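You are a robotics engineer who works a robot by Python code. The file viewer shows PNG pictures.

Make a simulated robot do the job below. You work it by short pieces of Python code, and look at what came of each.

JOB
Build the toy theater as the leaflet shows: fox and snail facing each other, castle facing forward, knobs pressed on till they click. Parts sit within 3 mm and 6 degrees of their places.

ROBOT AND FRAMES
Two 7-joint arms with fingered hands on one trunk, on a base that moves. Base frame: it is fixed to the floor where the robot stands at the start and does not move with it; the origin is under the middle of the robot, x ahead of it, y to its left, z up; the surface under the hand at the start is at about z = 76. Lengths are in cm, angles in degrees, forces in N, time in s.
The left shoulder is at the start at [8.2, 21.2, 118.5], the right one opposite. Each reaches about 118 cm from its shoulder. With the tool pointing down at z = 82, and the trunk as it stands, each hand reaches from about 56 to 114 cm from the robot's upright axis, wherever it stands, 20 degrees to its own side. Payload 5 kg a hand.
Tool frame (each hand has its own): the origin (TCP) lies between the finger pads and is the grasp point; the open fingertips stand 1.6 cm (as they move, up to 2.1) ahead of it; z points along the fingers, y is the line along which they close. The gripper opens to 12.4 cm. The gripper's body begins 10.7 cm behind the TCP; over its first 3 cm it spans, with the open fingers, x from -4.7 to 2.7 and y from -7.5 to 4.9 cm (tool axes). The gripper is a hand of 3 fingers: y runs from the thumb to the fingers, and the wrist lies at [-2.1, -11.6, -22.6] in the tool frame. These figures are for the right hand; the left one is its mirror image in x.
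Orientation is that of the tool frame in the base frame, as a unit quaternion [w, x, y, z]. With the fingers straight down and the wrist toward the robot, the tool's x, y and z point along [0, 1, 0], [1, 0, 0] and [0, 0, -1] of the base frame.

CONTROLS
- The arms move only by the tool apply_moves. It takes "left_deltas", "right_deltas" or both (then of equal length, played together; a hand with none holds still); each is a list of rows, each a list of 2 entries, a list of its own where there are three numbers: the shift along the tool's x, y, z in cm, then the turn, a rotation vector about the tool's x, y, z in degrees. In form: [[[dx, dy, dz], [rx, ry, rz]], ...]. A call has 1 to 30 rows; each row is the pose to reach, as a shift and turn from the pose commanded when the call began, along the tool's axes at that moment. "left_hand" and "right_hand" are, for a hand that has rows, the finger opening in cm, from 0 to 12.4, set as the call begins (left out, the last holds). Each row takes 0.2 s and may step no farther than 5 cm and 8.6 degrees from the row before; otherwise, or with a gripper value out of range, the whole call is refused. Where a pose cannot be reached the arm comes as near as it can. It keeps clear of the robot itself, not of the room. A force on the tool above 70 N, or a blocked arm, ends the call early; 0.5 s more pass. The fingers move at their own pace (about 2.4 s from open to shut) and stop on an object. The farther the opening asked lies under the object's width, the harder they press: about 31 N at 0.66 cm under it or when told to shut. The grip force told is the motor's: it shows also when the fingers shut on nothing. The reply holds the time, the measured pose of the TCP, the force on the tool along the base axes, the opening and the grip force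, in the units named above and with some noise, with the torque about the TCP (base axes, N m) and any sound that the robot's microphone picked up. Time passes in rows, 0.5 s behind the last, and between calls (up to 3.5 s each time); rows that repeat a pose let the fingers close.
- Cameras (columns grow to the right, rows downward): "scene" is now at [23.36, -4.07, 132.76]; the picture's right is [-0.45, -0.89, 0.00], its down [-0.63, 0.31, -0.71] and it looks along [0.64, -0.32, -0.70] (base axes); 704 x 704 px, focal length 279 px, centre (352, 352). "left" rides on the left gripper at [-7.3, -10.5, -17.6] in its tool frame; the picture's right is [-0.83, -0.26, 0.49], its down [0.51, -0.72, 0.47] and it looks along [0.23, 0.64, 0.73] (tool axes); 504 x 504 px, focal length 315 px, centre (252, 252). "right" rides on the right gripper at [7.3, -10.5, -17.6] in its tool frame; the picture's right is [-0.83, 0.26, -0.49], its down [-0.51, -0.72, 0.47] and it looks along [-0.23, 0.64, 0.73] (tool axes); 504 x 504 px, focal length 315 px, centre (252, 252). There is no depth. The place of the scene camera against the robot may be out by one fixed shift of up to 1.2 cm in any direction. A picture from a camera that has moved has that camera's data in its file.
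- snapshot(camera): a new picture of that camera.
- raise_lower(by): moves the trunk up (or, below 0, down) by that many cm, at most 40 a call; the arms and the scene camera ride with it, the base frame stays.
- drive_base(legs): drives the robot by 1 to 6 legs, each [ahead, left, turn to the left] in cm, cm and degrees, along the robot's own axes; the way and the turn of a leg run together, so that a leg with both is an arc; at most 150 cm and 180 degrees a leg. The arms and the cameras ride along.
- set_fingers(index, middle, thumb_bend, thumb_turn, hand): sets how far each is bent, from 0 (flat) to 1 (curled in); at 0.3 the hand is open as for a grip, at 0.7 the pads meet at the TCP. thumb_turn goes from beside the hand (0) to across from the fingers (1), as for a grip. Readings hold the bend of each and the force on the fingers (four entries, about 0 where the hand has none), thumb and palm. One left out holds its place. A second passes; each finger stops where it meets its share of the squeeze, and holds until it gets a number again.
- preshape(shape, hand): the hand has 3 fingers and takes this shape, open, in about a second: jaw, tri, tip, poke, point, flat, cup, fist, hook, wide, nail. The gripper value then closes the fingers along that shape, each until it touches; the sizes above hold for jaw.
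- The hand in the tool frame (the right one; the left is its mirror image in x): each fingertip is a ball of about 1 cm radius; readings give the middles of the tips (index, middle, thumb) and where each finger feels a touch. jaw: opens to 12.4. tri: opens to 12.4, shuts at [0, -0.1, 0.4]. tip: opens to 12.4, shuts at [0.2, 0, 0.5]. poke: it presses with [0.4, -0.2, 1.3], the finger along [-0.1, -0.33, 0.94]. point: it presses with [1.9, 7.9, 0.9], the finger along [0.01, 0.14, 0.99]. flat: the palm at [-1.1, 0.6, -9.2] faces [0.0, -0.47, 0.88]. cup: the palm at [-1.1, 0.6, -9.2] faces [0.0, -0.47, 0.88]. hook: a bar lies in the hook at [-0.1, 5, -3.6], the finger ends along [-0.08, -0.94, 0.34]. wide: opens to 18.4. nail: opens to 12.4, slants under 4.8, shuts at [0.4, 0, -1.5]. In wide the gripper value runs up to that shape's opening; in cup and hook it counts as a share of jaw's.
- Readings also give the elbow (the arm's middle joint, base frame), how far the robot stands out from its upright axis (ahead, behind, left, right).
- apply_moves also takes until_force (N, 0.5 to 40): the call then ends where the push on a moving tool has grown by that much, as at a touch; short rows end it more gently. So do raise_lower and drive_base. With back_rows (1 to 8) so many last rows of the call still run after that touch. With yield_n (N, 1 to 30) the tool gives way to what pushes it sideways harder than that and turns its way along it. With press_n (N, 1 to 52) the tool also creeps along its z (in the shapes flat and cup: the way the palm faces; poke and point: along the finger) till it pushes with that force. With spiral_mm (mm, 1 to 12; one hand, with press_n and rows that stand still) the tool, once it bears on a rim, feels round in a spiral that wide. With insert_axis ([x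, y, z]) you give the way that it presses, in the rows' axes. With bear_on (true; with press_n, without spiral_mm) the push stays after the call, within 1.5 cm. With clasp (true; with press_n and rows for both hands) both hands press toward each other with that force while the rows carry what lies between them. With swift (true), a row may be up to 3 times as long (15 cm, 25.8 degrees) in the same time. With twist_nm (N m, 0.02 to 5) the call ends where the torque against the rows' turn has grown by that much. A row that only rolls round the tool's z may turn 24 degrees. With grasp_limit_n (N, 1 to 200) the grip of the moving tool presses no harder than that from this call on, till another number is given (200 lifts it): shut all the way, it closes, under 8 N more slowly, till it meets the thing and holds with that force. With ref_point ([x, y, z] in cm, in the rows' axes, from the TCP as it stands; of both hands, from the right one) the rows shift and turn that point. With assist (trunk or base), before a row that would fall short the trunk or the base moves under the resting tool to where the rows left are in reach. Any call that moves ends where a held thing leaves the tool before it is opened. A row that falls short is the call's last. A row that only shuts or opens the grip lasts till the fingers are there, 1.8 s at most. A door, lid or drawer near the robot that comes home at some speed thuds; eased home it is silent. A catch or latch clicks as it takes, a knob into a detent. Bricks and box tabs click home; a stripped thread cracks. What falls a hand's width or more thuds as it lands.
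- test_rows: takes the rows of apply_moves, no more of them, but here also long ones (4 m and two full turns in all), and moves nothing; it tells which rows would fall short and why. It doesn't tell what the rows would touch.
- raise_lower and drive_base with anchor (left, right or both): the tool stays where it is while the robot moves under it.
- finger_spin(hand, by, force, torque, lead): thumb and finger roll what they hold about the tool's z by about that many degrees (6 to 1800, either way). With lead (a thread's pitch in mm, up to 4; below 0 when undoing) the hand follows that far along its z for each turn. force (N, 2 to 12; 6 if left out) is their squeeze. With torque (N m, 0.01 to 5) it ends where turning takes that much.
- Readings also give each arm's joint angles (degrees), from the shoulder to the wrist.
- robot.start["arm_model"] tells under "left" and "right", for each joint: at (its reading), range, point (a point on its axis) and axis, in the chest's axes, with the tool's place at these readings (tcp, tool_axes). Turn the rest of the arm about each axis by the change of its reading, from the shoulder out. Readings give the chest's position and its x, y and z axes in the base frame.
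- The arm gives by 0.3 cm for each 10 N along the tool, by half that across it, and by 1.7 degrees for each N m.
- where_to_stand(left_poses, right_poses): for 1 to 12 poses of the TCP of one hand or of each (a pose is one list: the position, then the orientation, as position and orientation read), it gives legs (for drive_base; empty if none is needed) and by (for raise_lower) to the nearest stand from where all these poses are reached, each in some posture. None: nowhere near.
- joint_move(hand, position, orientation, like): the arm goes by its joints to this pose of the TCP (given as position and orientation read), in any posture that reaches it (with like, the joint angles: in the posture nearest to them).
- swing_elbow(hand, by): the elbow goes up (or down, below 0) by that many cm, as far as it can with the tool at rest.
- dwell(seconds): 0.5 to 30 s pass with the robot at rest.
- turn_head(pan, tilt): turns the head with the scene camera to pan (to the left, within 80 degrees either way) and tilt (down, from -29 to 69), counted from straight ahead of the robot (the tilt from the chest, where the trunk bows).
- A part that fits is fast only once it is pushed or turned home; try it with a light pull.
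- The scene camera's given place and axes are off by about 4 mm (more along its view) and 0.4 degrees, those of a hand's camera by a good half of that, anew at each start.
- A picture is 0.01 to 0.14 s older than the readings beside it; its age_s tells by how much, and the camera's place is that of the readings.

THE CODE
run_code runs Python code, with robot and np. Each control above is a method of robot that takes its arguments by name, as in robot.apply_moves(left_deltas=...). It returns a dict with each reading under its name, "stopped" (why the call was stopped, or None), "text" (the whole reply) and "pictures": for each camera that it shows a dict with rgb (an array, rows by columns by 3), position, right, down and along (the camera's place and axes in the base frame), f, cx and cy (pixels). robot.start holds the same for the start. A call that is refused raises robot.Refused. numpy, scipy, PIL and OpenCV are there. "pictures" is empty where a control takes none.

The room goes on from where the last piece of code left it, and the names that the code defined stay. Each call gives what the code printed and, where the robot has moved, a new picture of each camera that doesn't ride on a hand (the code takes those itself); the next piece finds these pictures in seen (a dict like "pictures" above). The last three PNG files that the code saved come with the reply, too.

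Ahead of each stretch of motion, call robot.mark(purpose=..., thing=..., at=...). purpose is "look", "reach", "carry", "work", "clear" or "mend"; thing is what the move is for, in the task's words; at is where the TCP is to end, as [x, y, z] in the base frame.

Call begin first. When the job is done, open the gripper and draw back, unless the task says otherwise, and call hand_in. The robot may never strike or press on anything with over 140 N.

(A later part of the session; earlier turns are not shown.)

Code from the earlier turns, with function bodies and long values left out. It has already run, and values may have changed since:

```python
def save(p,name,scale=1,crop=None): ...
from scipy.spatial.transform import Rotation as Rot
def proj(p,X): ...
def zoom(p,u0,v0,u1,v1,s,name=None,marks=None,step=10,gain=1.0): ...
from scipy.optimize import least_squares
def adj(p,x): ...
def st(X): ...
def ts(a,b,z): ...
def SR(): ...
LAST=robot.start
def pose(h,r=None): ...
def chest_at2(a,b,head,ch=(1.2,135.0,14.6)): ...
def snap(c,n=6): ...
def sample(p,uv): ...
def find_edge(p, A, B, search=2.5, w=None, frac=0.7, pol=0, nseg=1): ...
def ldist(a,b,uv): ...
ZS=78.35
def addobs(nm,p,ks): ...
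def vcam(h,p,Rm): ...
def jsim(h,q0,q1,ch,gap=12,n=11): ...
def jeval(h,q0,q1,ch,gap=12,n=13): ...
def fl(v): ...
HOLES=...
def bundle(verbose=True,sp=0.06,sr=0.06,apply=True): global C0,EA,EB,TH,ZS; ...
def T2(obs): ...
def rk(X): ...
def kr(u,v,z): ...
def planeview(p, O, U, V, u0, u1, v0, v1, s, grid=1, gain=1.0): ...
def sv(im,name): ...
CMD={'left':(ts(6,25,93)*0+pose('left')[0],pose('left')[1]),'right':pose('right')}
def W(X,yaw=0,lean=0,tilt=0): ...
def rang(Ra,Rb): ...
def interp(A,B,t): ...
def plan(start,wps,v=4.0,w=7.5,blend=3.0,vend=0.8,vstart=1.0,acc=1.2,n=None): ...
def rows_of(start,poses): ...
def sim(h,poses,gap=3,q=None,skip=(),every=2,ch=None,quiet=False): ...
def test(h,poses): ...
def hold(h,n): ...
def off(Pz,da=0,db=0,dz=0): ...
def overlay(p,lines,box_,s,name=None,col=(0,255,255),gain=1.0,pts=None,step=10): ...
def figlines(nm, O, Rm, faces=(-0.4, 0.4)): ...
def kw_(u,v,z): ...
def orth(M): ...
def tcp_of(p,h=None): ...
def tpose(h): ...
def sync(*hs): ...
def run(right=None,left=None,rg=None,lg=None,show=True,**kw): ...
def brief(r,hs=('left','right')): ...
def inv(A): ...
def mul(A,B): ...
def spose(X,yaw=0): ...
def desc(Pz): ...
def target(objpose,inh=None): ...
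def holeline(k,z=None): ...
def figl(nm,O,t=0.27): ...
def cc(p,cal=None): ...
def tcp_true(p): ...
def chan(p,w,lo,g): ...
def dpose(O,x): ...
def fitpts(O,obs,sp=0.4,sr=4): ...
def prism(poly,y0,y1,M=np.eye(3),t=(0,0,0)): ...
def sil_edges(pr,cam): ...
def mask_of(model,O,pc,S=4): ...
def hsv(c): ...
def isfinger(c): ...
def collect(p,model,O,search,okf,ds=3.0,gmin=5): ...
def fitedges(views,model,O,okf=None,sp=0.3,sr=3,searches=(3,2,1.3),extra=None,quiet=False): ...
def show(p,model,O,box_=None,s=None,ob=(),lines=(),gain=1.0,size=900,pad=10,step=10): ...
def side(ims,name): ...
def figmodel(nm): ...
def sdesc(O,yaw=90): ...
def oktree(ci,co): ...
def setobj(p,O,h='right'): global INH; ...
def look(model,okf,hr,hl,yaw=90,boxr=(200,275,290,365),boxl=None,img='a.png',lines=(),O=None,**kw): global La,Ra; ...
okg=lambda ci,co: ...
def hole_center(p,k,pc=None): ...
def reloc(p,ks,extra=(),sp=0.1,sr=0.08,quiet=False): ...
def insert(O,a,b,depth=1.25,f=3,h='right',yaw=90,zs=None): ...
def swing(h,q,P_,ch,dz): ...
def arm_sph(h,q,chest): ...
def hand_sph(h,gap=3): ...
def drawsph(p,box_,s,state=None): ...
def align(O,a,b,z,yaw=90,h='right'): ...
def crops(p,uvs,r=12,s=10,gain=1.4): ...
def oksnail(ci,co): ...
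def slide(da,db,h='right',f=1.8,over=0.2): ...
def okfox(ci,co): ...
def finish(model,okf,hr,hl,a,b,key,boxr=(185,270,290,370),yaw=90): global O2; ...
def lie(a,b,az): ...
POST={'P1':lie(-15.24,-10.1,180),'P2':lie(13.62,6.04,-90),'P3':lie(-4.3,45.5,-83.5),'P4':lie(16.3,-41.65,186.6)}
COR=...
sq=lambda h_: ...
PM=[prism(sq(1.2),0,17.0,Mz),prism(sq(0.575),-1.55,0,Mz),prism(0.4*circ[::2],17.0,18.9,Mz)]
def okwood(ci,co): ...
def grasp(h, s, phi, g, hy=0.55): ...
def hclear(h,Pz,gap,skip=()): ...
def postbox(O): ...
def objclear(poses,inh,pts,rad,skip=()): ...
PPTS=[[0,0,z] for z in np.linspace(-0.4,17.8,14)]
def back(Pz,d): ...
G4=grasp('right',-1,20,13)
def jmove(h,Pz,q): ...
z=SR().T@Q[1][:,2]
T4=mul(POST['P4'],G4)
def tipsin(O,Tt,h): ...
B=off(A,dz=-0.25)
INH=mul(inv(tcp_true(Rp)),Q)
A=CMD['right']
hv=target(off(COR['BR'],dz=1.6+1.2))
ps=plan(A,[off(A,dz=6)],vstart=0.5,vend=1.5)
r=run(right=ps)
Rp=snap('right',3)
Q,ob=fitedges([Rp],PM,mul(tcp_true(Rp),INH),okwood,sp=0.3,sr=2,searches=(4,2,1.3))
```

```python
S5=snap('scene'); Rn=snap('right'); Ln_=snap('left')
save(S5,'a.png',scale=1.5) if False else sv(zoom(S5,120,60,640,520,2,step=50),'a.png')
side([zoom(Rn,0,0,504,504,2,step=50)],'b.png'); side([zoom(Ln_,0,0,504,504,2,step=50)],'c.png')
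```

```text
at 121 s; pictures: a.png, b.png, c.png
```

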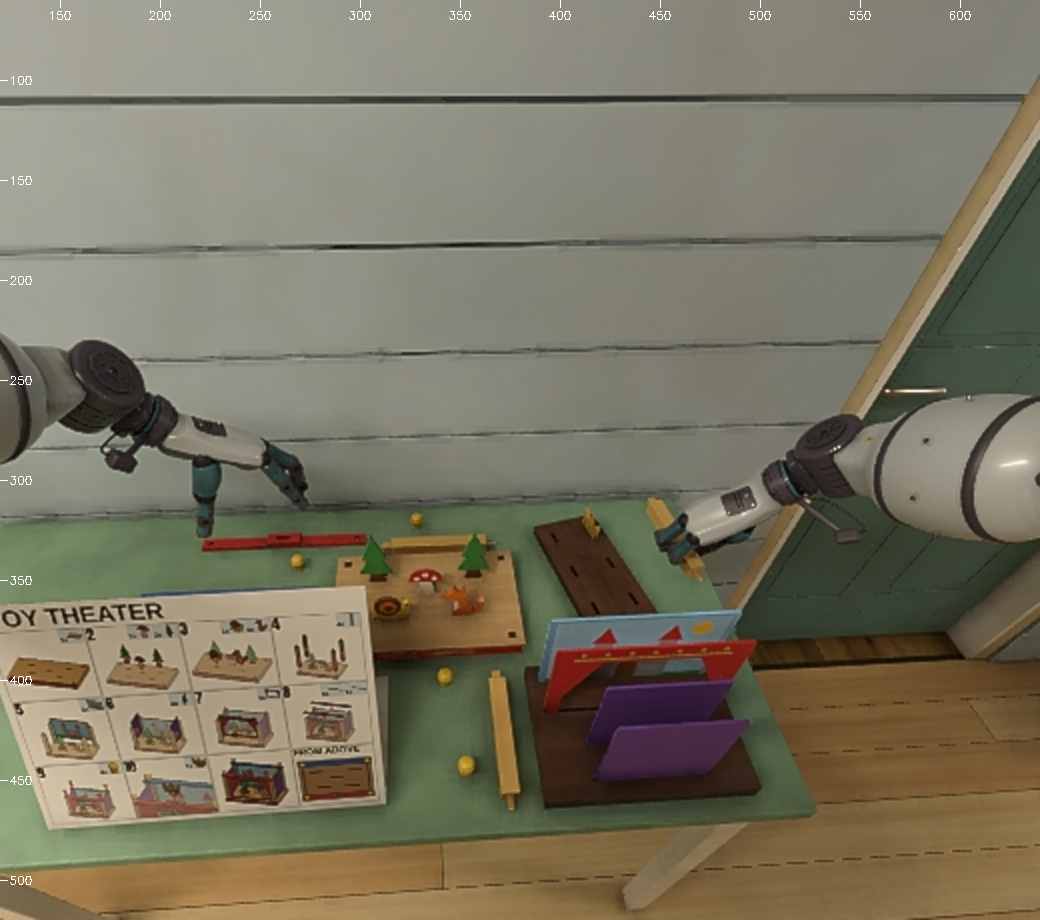

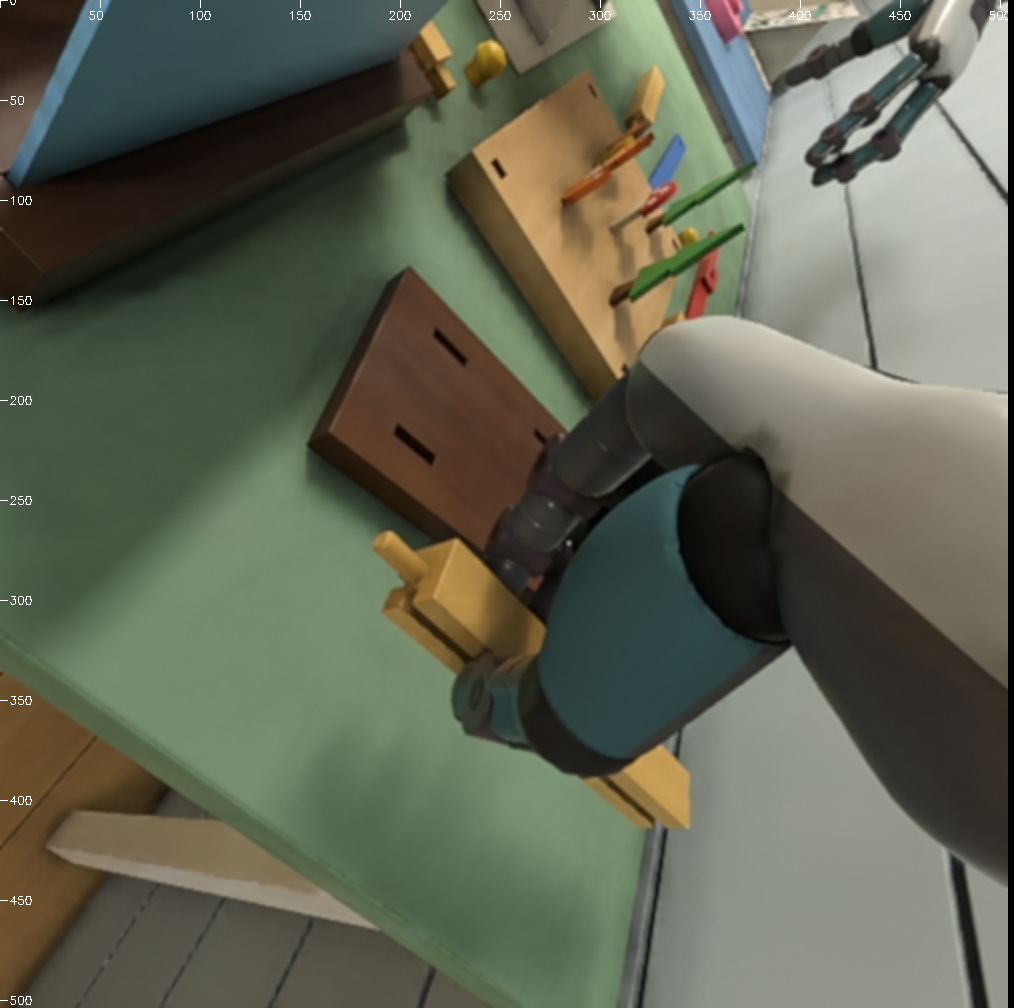

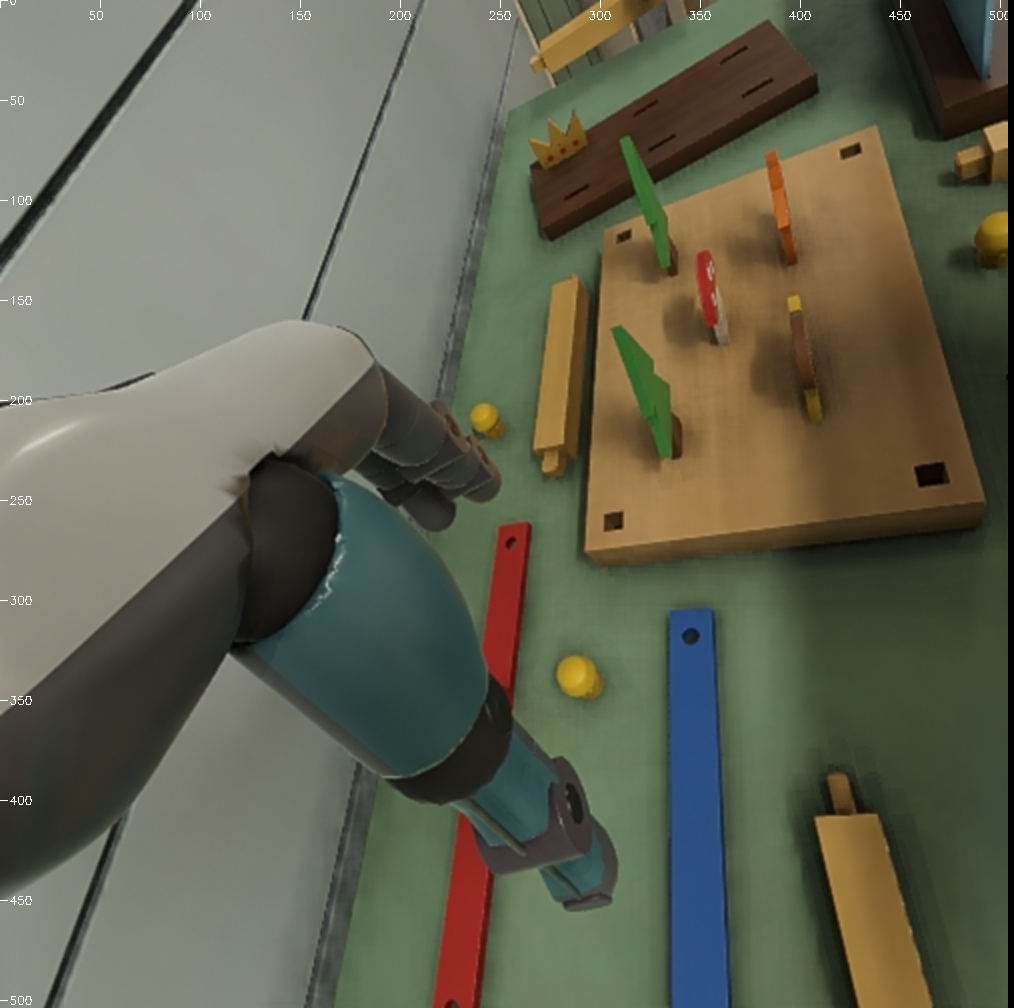

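```python
INH0=INH
INH=mul(inv(tcp_true(Rp)),Q)
print(INH0,INH, rang(INH0[1],INH[1]))
sync('right')
hv=target(off(COR['BR'],dz=2.8))
print(desc(hv), SR().T@hv[1])
ps=plan(CMD['right'],[off(CMD['right'],dz=3),W((2,-36,96),35,5),W((5,-22,99),0,60),off(hv,dz=2.5),hv],blend=[2,6,5,2],vend=0.3)
q=sim('right',ps,gap=2.4,every=2); print(objclear(ps,INH,PPTS,1.7,skip=('stage',)))
test('right',ps)
```

```text
(array([-12.22,  -0.08,   5.59]), array([[-0.01, -0.34,  0.94],
       [-1.  ,  0.02, -0.  ],
       [-0.02, -0.94, -0.34]])) (array([-12.06,  -0.22,   5.91]), array([[ 0.  , -0.37,  0.93],
       [-1.  ,  0.02,  0.01],
       [-0.02, -0.93, -0.37]])) 1.707468869259243
(array([  8.29, -14.23,  94.87]), array([-85.82, -84.6 , -58.74])) [[-0.    1.    0.02]
 [ 0.37 -0.02  0.93]
 [ 0.93  0.01 -0.37]]
    0 [  3.2  -42.81  85.23] [  98.   53. -118.   65.  -28.   49.   56.] 0.0 [(7.3, 'frack'), (20.4, 'sky')]
    2 [  3.  -41.7  88.2] [ 103.   55. -121.   70.  -29.   44.   69.] 0.0 [(9.6, 'frack'), (21.2, 'sky')]
    4 [  2.74 -40.19  90.27] [ 108.   55. -126.   76.  -29.   37.   86.] 0.0 [(11.3, 'frack'), (21.2, 'sky')]
    6 [  2.47 -38.67  92.34] [ 115.   54. -134.   80.  -30.   30.  103.] 0.0 [(13.3, 'crown'), (21.6, 'sky')]
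    8 [  2.2  -37.16  94.41] [ 123.   52. -143.   85.  -29.   23.  122.] 0.0 [(14.4, 'crown'), (22.5, 'sky')]
    10 [  2.27 -34.93  96.1 ] [ 125.   50. -146.   86.  -28.   21.  136.] 0.0 [(15.1, 'crown'), (23.0, 'sky')]
    12 [  2.9  -31.82  96.9 ] [ 121.   52. -139.   85.  -20.   22.  140.] 0.0 [(14.9, 'crown'), (21.4, 'sky')]
    14 [  3.58 -28.64  97.58] [ 114.   54. -131.   84.  -11.   22.  142.] 0.0 [(15.1, 'crown'), (18.9, 'sky')]
    16 [  4.26 -25.46  98.26] [ 107.   56. -123.   85.   -3.   20.  143.] 0.0 [(15.6, 'tr'), (15.5, 'sky')]
    18 [  5.32 -21.5   98.68] [  96.   56. -111.   85.    7.   17.  142.] 0.0 [(13.0, 'tr'), (11.7, 'sky')]
    20 [  7.55 -15.97  97.74] [  86.   51. -100.   82.   13.   16.  137.] 0.0 [(8.7, 'tr'), (10.0, 'sky')]
    22 [  8.29 -14.23  95.51] [ 82.  48. -96.  79.  14.  17. 135.] 0.0 [(6.0, 'tr'), (8.4, 'sky')]
    23 [  8.29 -14.23  94.87] [ 81.  48. -95.  79.  14.  17. 134.] 0.01 [(5.5, 'tr'), (7.9, 'sky')]
sim right 24 rows hand (5.5, 'tr', 23) arm (7.9, 'sky', 23) err 0.01 margin 1 q [ 81.  48. -95.  79.  14.  17. 134.]
(2.8, 'tr', 21)
test: every row is in reach
at 121 s; pictures: scene
```

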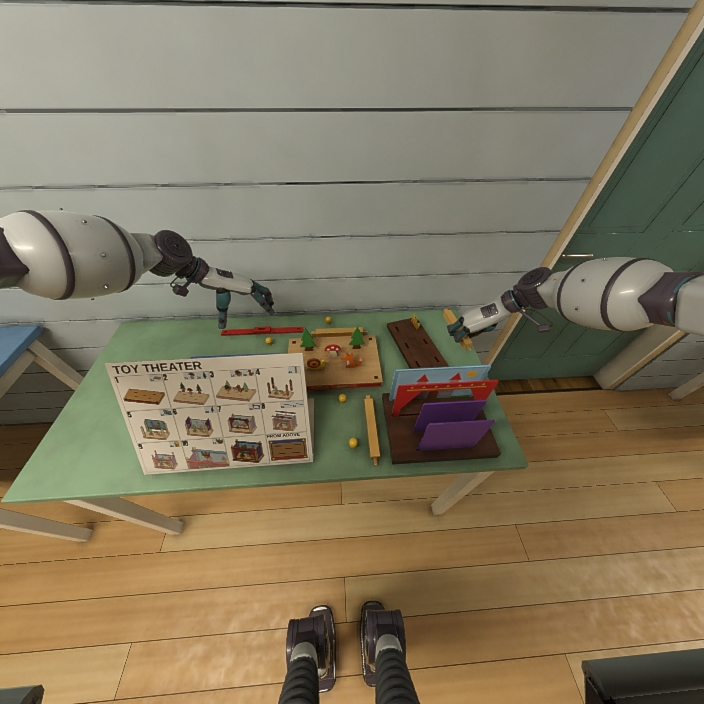

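```python
robot.mark(purpose='carry',thing='post',at=fl(target(COR['BR'])[0]))
r=run(right=ps)
Ra=snap('right');La=snap('left');Sa=snap('scene')
reloc(La,['BL','FL','FR','BR']); reloc(Ra,['BL','FL','FR','BR'])
O=mul(tcp_true(Ra),INH); print(sdesc(O,180))
side([show(Ra,PM,O,(0,0,504,504),2,lines=[holeline(k) for k in HOLES],step=50)],'a.png')
side([show(La,PM,O,(230,0,400,170),6,lines=[holeline(k) for k in HOLES])],'b.png')
```

```text
right at [  8.35 -14.13  94.99] err [0.06 0.11 0.11] rot [-0.16 -0.    0.26]
t 125.8 stopped: None
  right F [-0.22  0.04  0.2 ] T [-0.02  0.    0.  ] gap 1.72 grip 18.2 [11.6, 5.4, 0.1, 0.0, 16.9, 0.0] tips [[0.91, 1.61, 0.47], [-1.64, 1.67, 0.42], [0.0, -2.21, 0.25]] touch [[0.88, 0.85, 0.56], [-1.6, 1.02, 0.34], [-0.01, -1.49, 0.43]]
     q [79.4, 48.2, -93.0, 78.6, 9.1, 16.8, 138.3] [(5.7, 'tr'), (7.8, 'sky')]
reloc left ['BL', 'FL', 'FR', 'BR'] [ 0.07  0.14 -0.01] [ 0.02 -0.06  0.02] res 0.17
reloc right ['BL'] [-0.03 -0.06 -0.09] [-0.06  0.02  0.01] res 0.05
(array([  8.22, -13.21,  81.48]), array([-0.22,  0.02,  0.26]))
at 126 s; pictures: scene, a.png, b.png
```

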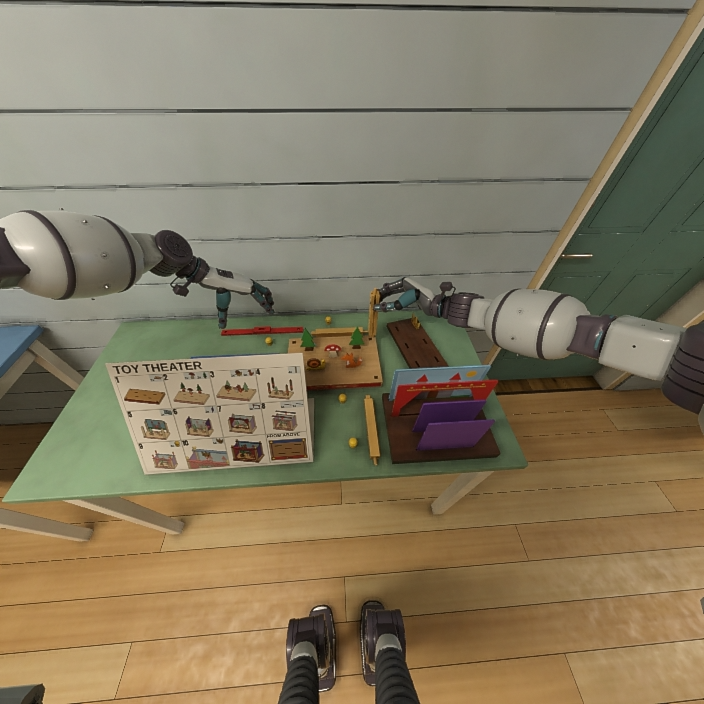

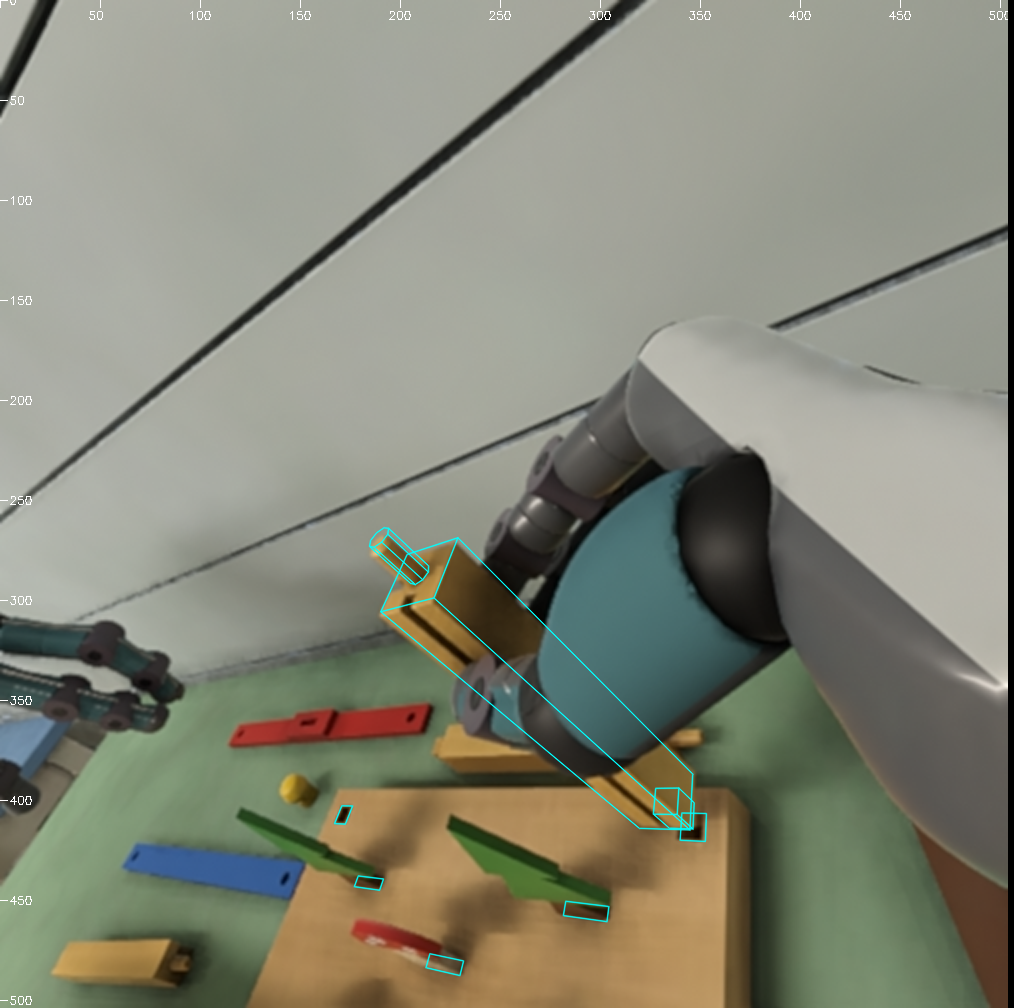

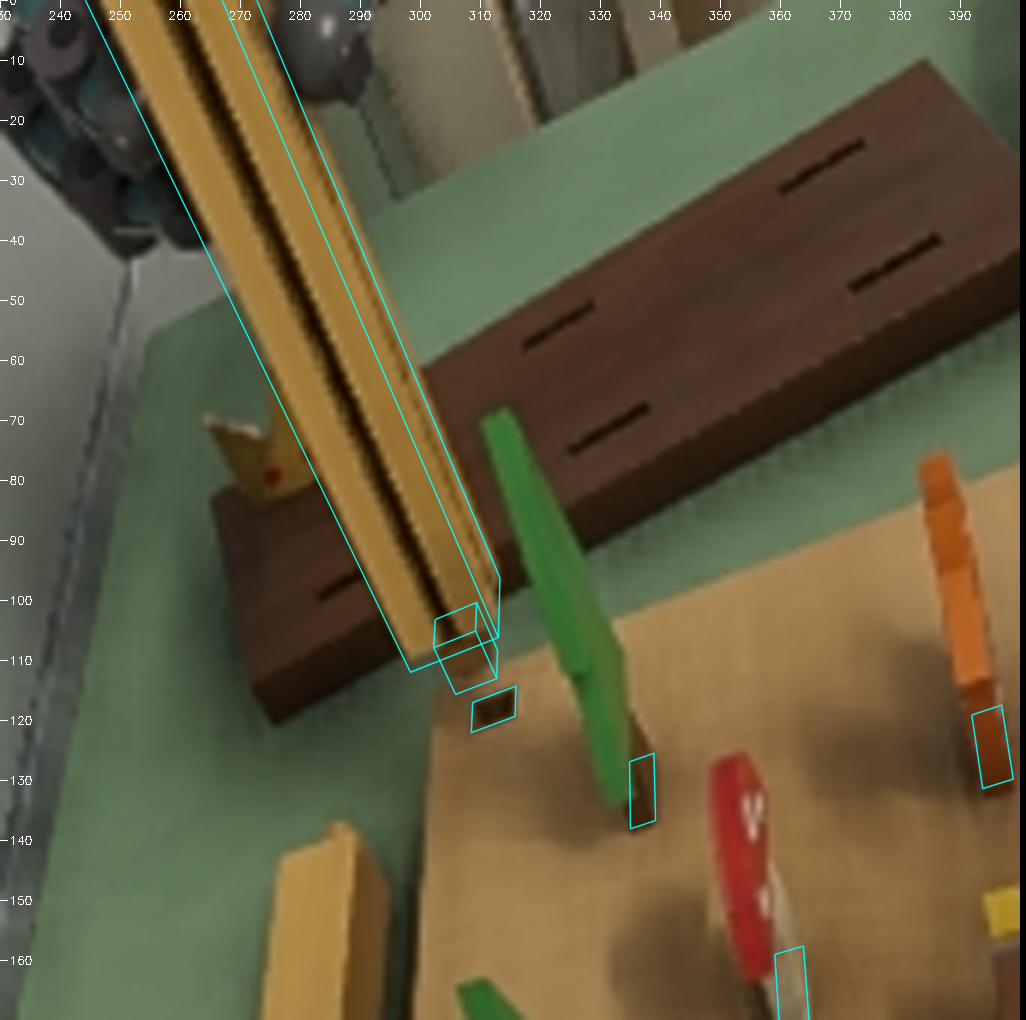

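```python
def okpost(ci,co):
    h,s,v=hsv(ci); return 25<h<50 and s>0.55 and v>0.15
O2,ob=fitedges([Ra,La],PM,O,okpost,sp=0.3,sr=3,searches=(3.5,2.5,1.5))
print(sdesc(O2,180),'tenon tip',st(O2[0]+O2[1]@[0,0,-1.55]))
side([show(Ra,PM,O2,(175,250,375,440),5,ob,lines=[holeline('BR')],gain=1.2)],'a.png')
side([show(La,PM,O2,(235,0,345,135),7,ob,lines=[holeline('BR')]),show(Ra,PM,O2,(305,370,375,435),10,ob,lines=[holeline('BR')],gain=1.2)],'b.png')
```

```text
fit n [74, 64] rms px 0.32 moved [-0.01  0.2   0.13  0.3   0.88 -0.5 ] sd [0.01 0.01 0.03 0.09 0.06 0.51]
(array([  8.23, -13.41,  81.62]), array([-0.52, -0.86, -0.23])) tenon tip [  8.25 -13.43  80.07]
at 126 s; pictures: a.png, b.png
```

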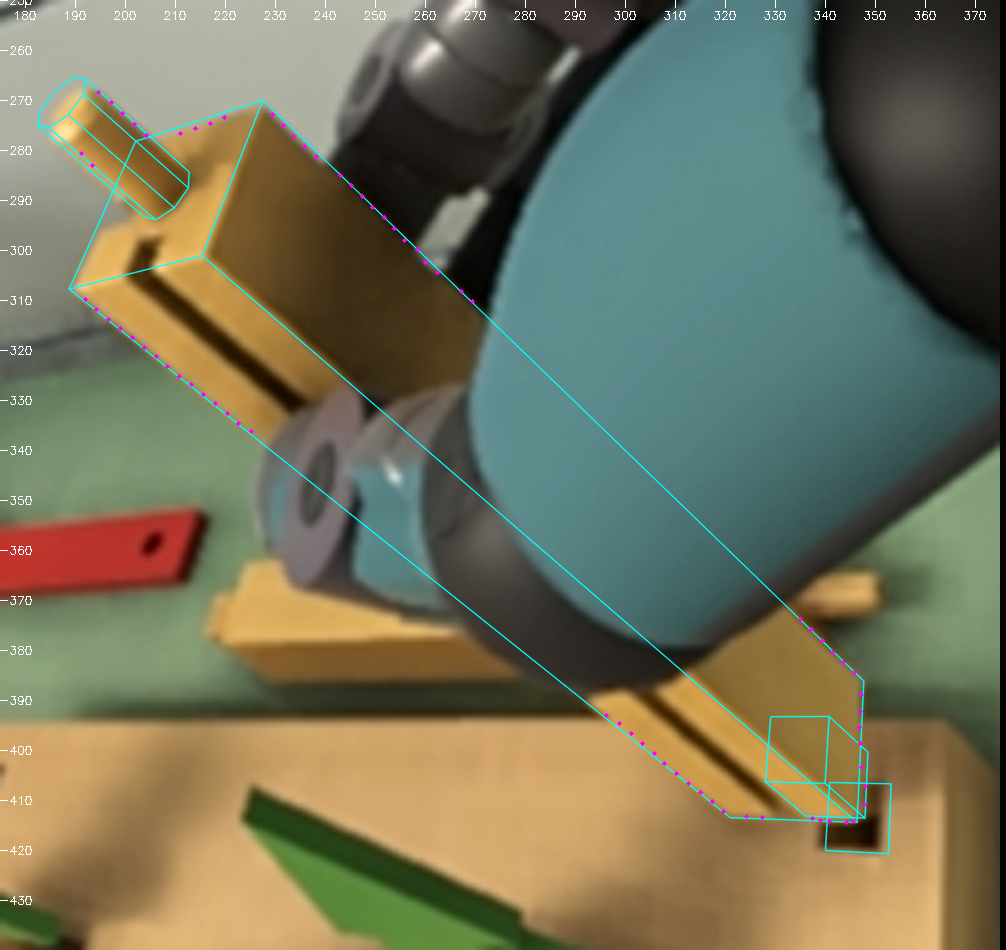

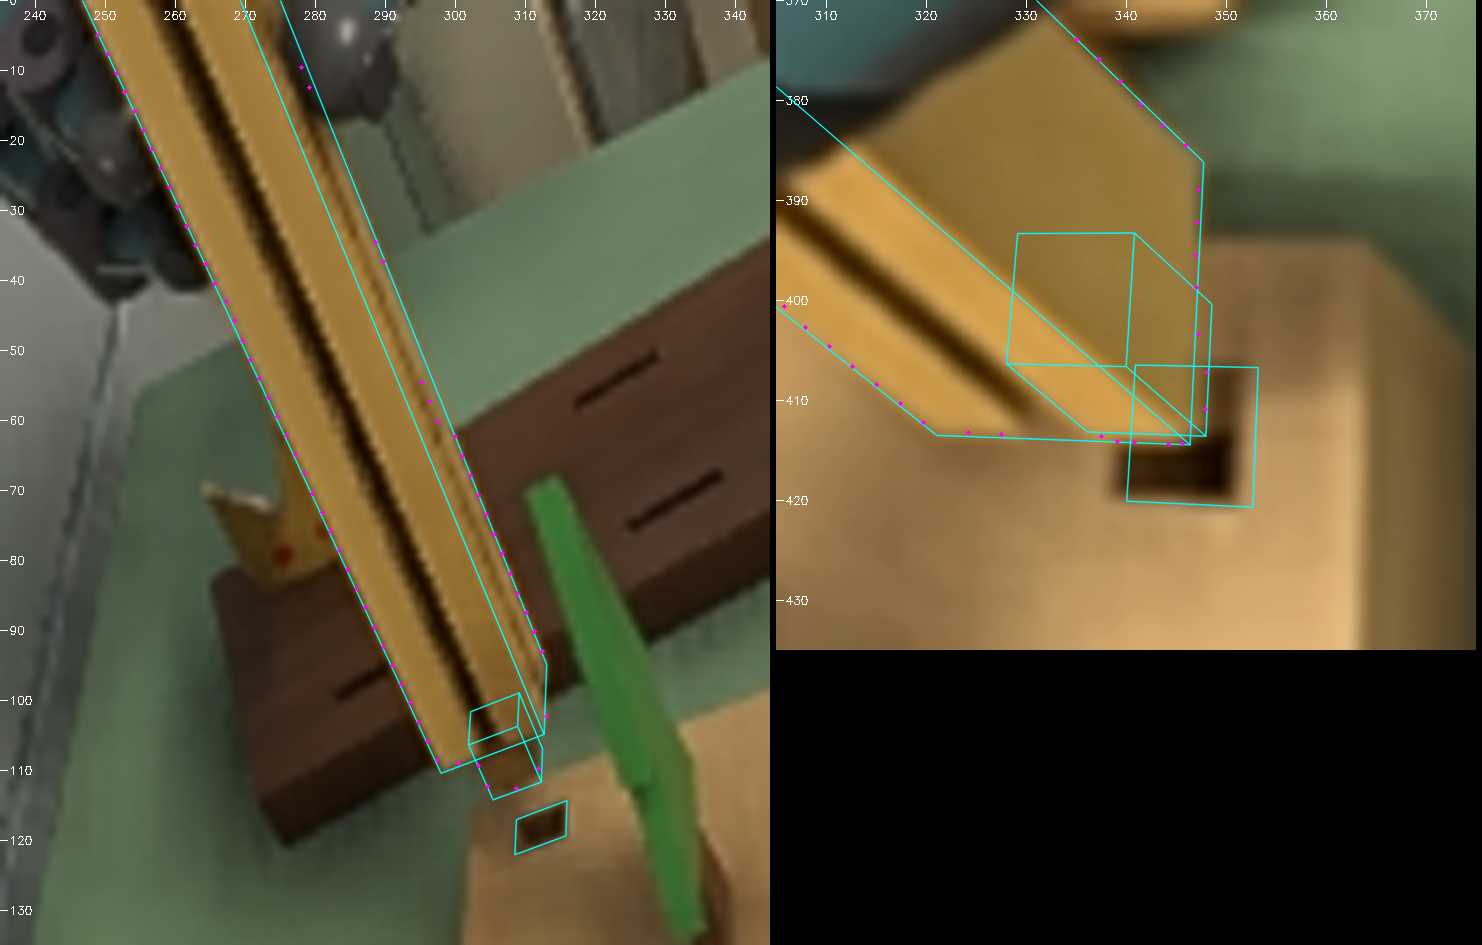

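```python
def reloc2(p,ks=('BL','BR','FL','FR'),edges=True,segs=(),sp=0.12,sr=0.12,searches=(3,1.5),quiet=False):
    p.pop('adj',None); pc0=cc(p); x=np.zeros(6); Wd=p['rgb'].shape[0]
    SG=[]
    for k in ks:
        a,b,ha,hb=HOLES[k]; ha-=0.01;hb-=0.01; cs=[ts(a+i*ha,b+j*hb,ZS) for i,j in((1,1),(1,-1),(-1,-1),(-1,1))]
        for i in range(4): SG.append((cs[i],cs[(i+1)%4],ts(a,b,ZS),'hole',2))
    if edges:
        cs=[ts(i*10,j*15,ZS) for i,j in((1,1),(1,-1),(-1,-1),(-1,1))]
        for i in range(4): SG.append((cs[i],cs[(i+1)%4],ts(0,0,ZS),'edge',24))
    SG+=list(segs)
    for s in searches:
        pc=adj(pc0,x); ob=[]
        for A,B,C,kind,n in SG:
            for t in (np.arange(n)+0.5)/n*0.8+0.1:
                X=A+(B-A)*t
                if (X-pc['position'])@pc['along']<3: continue
                c=proj(pc,X); d=proj(pc,X+(B-A)*0.01)-c; d/=np.linalg.norm(d)
                if c.min()<6 or c.max()>Wd-6: continue
                no=np.array([-d[1],d[0]]); 
                if (proj(pc,X+(C-X)*0.02)-c)@no>0: no=-no
                o=find_edge(p,c-d*1.0,c+d*1.0,s,frac=1.0)
                if not o or o[0][1]<6: continue
                uv=o[0][0]; ci,co=sample(p,np.array([uv-no*1.5,uv+no*1.8])); hi,ho=hsv(ci),hsv(co)
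                if kind=='hole': ok=hi[2]<0.62*ho[2] and 22<ho[0]<42 and 0.35<ho[1]<0.62 and ho[2]>0.3
                elif kind=='edge': ok=22<hi[0]<42 and 0.33<hi[1]<0.62 and hi[2]>0.3 and (70<ho[0]<150 or (15<ho[0]<50 and ho[2]<0.85*hi[2] and ho[1]<0.7))
                else: ok=kind(ci,co)
                if ok: ob.append((A,B,uv,1.0 if kind=='hole' else 0.45))
        if not ob: print('reloc2: nothing'); return []
        A_=np.array([o[0] for o in ob]);B_=np.array([o[1] for o in ob]);UV=np.array([o[2] for o in ob]);w_=np.array([o[3] for o in ob])
        # use short local pieces so that ends behind the camera do no harm
        def res(x):
            q=adj(pc0,x); r=ldist(proj(q,A_*0.6+B_*0.4),proj(q,A_*0.4+B_*0.6),UV)*w_/0.3
            return np.r_[np.sign(r)*np.sqrt(2*np.log1p(r*r/2)),x/[sp,sp,sp,sr,sr,sr]]
        so=least_squares(res,x); x=so.x
    p['adj']=x
    if not quiet: print('reloc2',p['cam'],'n',len(ob),'holes',int((w_==1).sum()),SR().T@x[:3],SR().T@x[3:],'rms',round(0.3*np.std(so.fun[:-6]),2))
    return [(p,None,None,o[2],1) for o in ob]
STL=[[ts(i*10,j*15,ZS) for i,j in((1,1),(1,-1),(-1,-1),(-1,1),(1,1))]]
HL=[holeline(k) for k in ('BL','BR','FL','FR')]
o1=reloc2(Ra); o2=reloc2(La)
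O2,ob=fitedges([Ra,La],PM,O,okpost,sp=0.3,sr=3,searches=(3.5,2.5,1.5))
print(sdesc(O2,180),'tenon tip',st(O2[0]+O2[1]@[0,0,-1.55]))
side([show(Ra,PM,O2,(130,370,390,504),5,ob+o1,lines=HL+STL,gain=1.2)],'a.png')
side([show(La,PM,O2,(280,50,504,290),4,ob+o2,lines=HL+STL),show(Ra,PM,O2,(315,380,375,435),10,ob+o1,lines=HL+STL,gain=1.2)],'b.png')
```

```text
reloc2 right n 39 holes 13 [-0.08 -0.24 -0.03] [-0.04  0.03 -0.01] rms 0.15
reloc2 left n 99 holes 31 [ 0.04  0.14 -0.01] [ 0.02 -0.11  0.01] rms 0.1
fit n [74, 66] rms px 0.29 moved [-0.01  0.31  0.06  0.37  0.82  0.  ] sd [0.01 0.01 0.02 0.08 0.06 0.48]
(array([  8.23, -13.52,  81.55]), array([-0.59, -0.8 ,  0.27])) tenon tip [  8.25 -13.53  80.  ]
at 126 s; pictures: a.png, b.png
```

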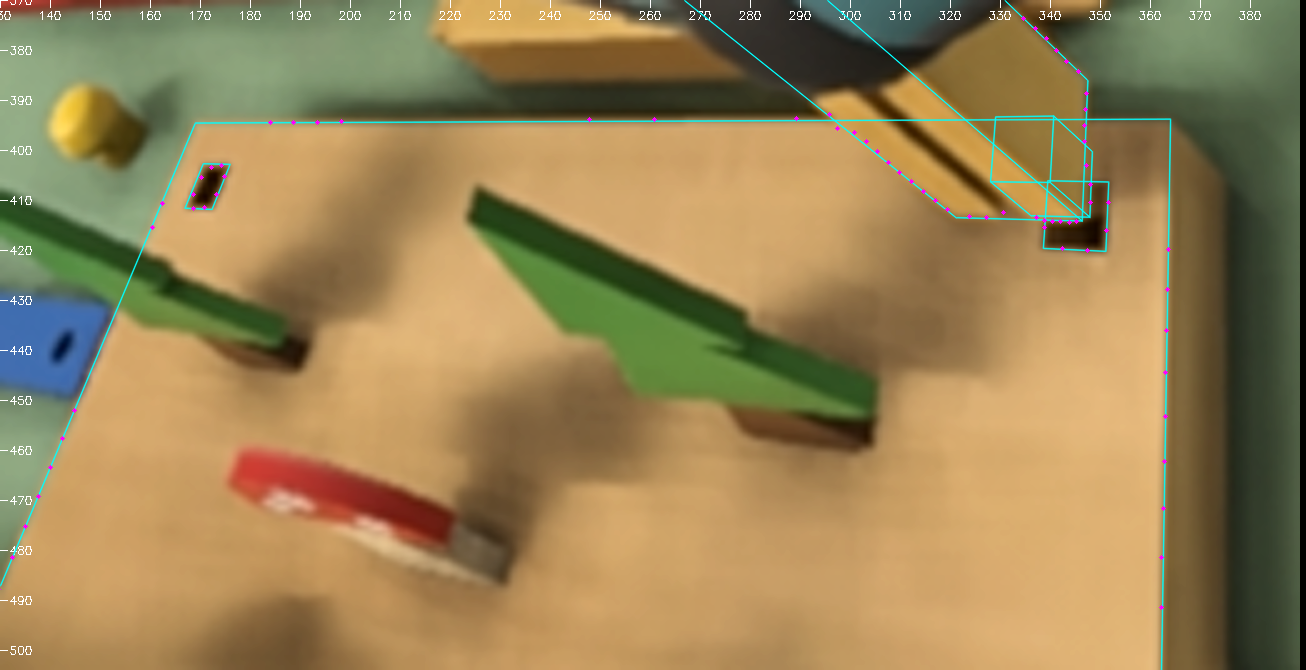

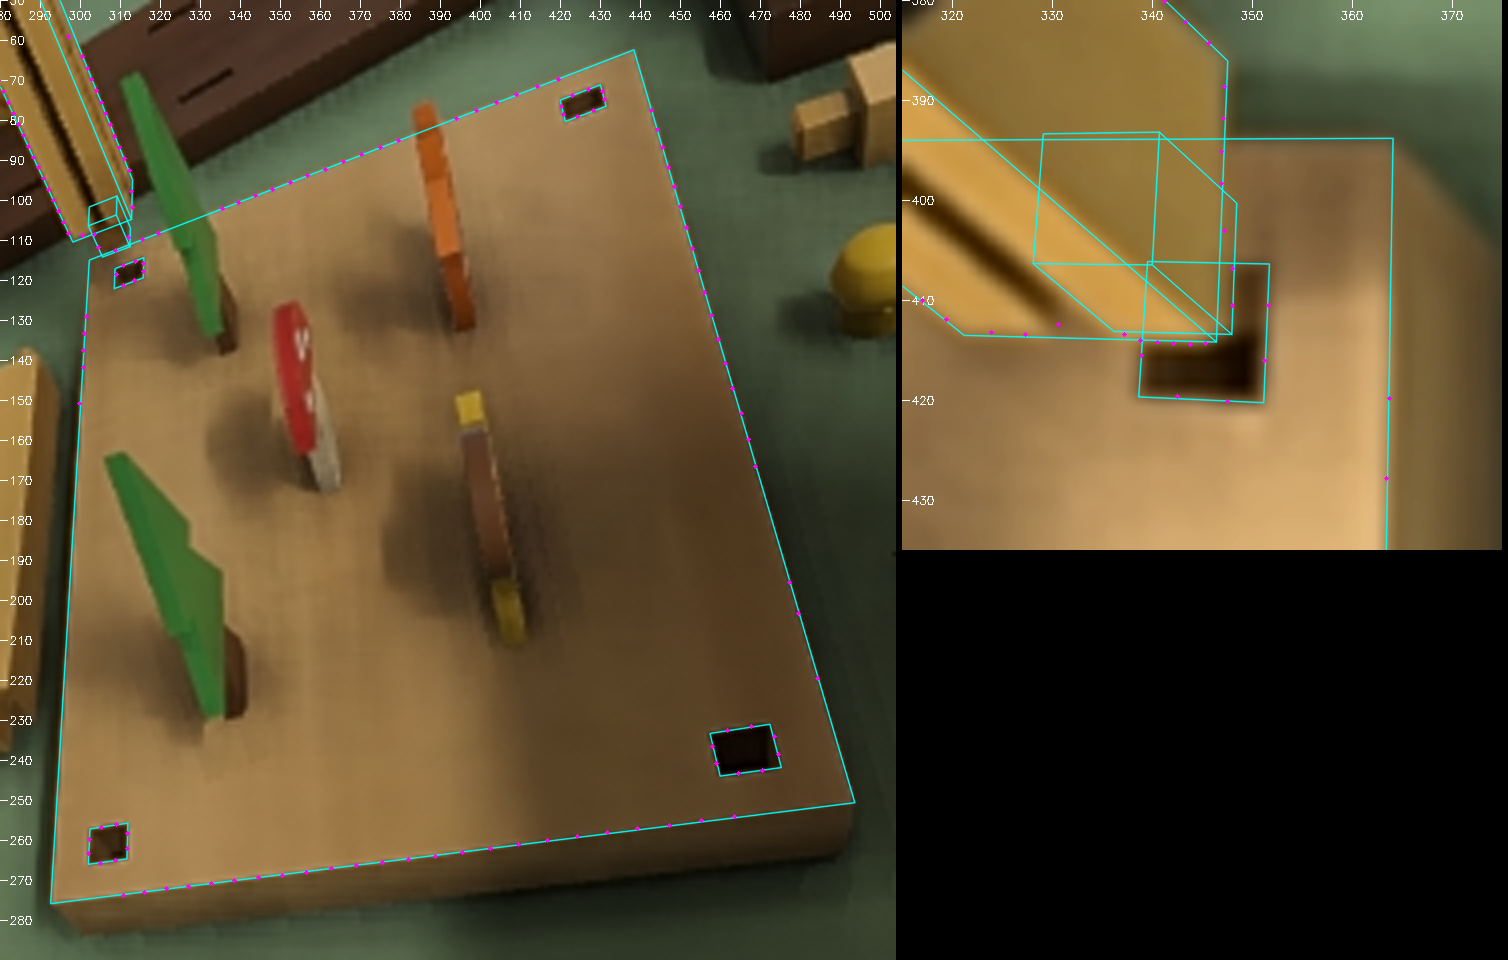

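```python
setobj(Ra,O2)
r=align(O2,8.2,-13.2,ZS+1.55+0.35,yaw=180)
def lookp(yaw,h='right',okf=okpost,model=None,**kw):
    global Ra,La,o1,o2,ob
    model=model or PM
    Ra=snap('right');La=snap('left');o1=reloc2(Ra);o2=reloc2(La)
    O=mul(tcp_true(Ra if h=='right' else La),INH); print('expected',sdesc(O,yaw))
    O2,ob=fitedges([Ra,La],model,O,okf,**kw); print('measured',sdesc(O2,yaw),'tip',st(O2[0]+O2[1]@[0,0,-1.55])); return O2
O2=lookp(180,sp=0.15,sr=1)
side([show(La,PM,O2,(280,80,345,135),10,ob+o2,lines=HL+STL),show(Ra,PM,O2,(315,375,375,435),10,ob+o1,lines=HL+STL,gain=1.2)],'b.png')
```

```text
right at [  8.48 -14.27  94.14] err [ 0.06 -0.08  0.18] rot [ 0.17 -0.5  -0.01]
t 126.9 stopped: None
  right F [0.42 0.33 0.1 ] T [ 0.01  0.02 -0.02] gap 1.72 grip 17.7 [11.5, 5.5, 0.0, 0.0, 16.9, 0.0] tips [[0.91, 1.61, 0.47], [-1.64, 1.67, 0.42], [0.0, -2.21, 0.25]] touch [[0.9, 0.9, 0.51], [-1.69, 0.97, 0.41], [0.04, -1.48, 0.45]]
     q [77.6, 47.6, -91.1, 77.5, 7.9, 17.4, 139.1] [(5.0, 'tr'), (6.6, 'sky')]
reloc2 right n 44 holes 9 [-0.12 -0.14 -0.09] [-0.05  0.08  0.03] rms 0.18
reloc2 left n 95 holes 29 [-0.09  0.06 -0.04] [0.03 0.04 0.  ] rms 0.09
expected (array([  8.22, -13.39,  80.65]), array([ 0.13, -0.42,  0.02]))
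fit n [66, 69] rms px 0.21 moved [-0.02 -0.01 -0.02  0.05  0.   -0.18] sd [0.01 0.02 0.02 0.08 0.05 0.4 ]
measured (array([  8.24, -13.38,  80.62]), array([ 0.08, -0.43, -0.17])) tip [  8.25 -13.38  79.07]
at 127 s; pictures: scene, b.png
```

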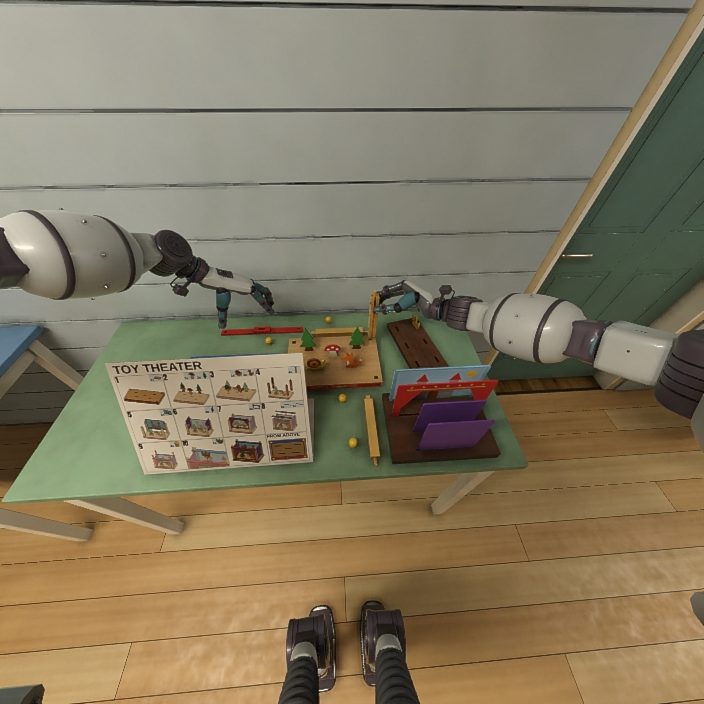

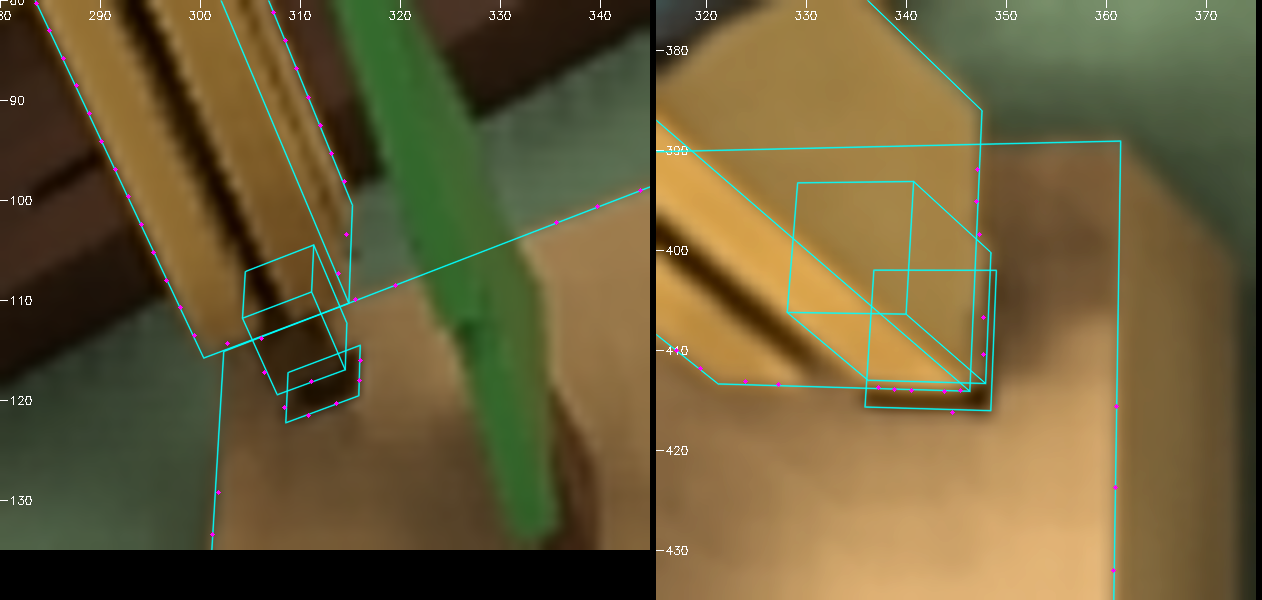

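```python
setobj(Ra,O2)
r=insert(O2,8.2,-13.2,depth=1.55,f=3,yaw=180)
O2=lookp(180,sp=0.3,sr=2)
side([show(La,PM,O2,(260,30,345,135),7,ob+o2,lines=HL+STL),show(Ra,PM,O2,(175,250,375,440),4,ob+o1,lines=HL+STL,gain=1.2)],'b.png')
```

```text
right at [  8.62 -13.93  92.12] err [0.22 0.29 0.38] rot [ 0.27  0.18 -0.23]
t 129.2 stopped: stopped in row 7 (right hand): the force on the tool changed by as much as was asked; the commanded pose now lies on the row's line, as far along as the tool got
  * stopped in row 7 (right hand) the force on the tool changed by as much as was asked; the commanded pose now lies on the row's line, as far along as the tool got
  right F [0.08 0.44 1.8 ] T [ 0.02 -0.05 -0.03] gap 1.76 grip 18.5 [12.2, 5.5, 0.0, 0.1, 17.3, 0.0] tips [[0.79, 1.57, 0.52], [-1.5, 1.67, 0.36], [0.0, -2.21, 0.25]] touch [[0.86, 1.06, 0.51], [-1.63, 1.04, 0.42], [0.15, -1.42, 0.3]]
     q [76.2, 46.4, -90.8, 75.4, 8.3, 18.2, 138.3] [(3.6, 'tr'), (5.0, 'sky')]
reloc2 right n 37 holes 8 [-0.16 -0.22 -0.1 ] [-0.07  0.09  0.03] rms 0.13
reloc2 left n 90 holes 24 [-0.08  0.02  0.04] [-0.01 -0.01 -0.09] rms 0.1
expected (array([  8.16, -13.09,  78.58]), array([ 0.2 ,  0.28, -0.19]))
fit n [69, 79] rms px 0.29 moved [-0.03  0.05  0.03  0.05  0.01  0.45] sd [0.01 0.02 0.02 0.07 0.05 0.42]
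measured (array([  8.19, -13.14,  78.61]), array([0.15, 0.26, 0.25])) tip [  8.18 -13.13  77.06]
at 129 s; pictures: scene, b.png
```

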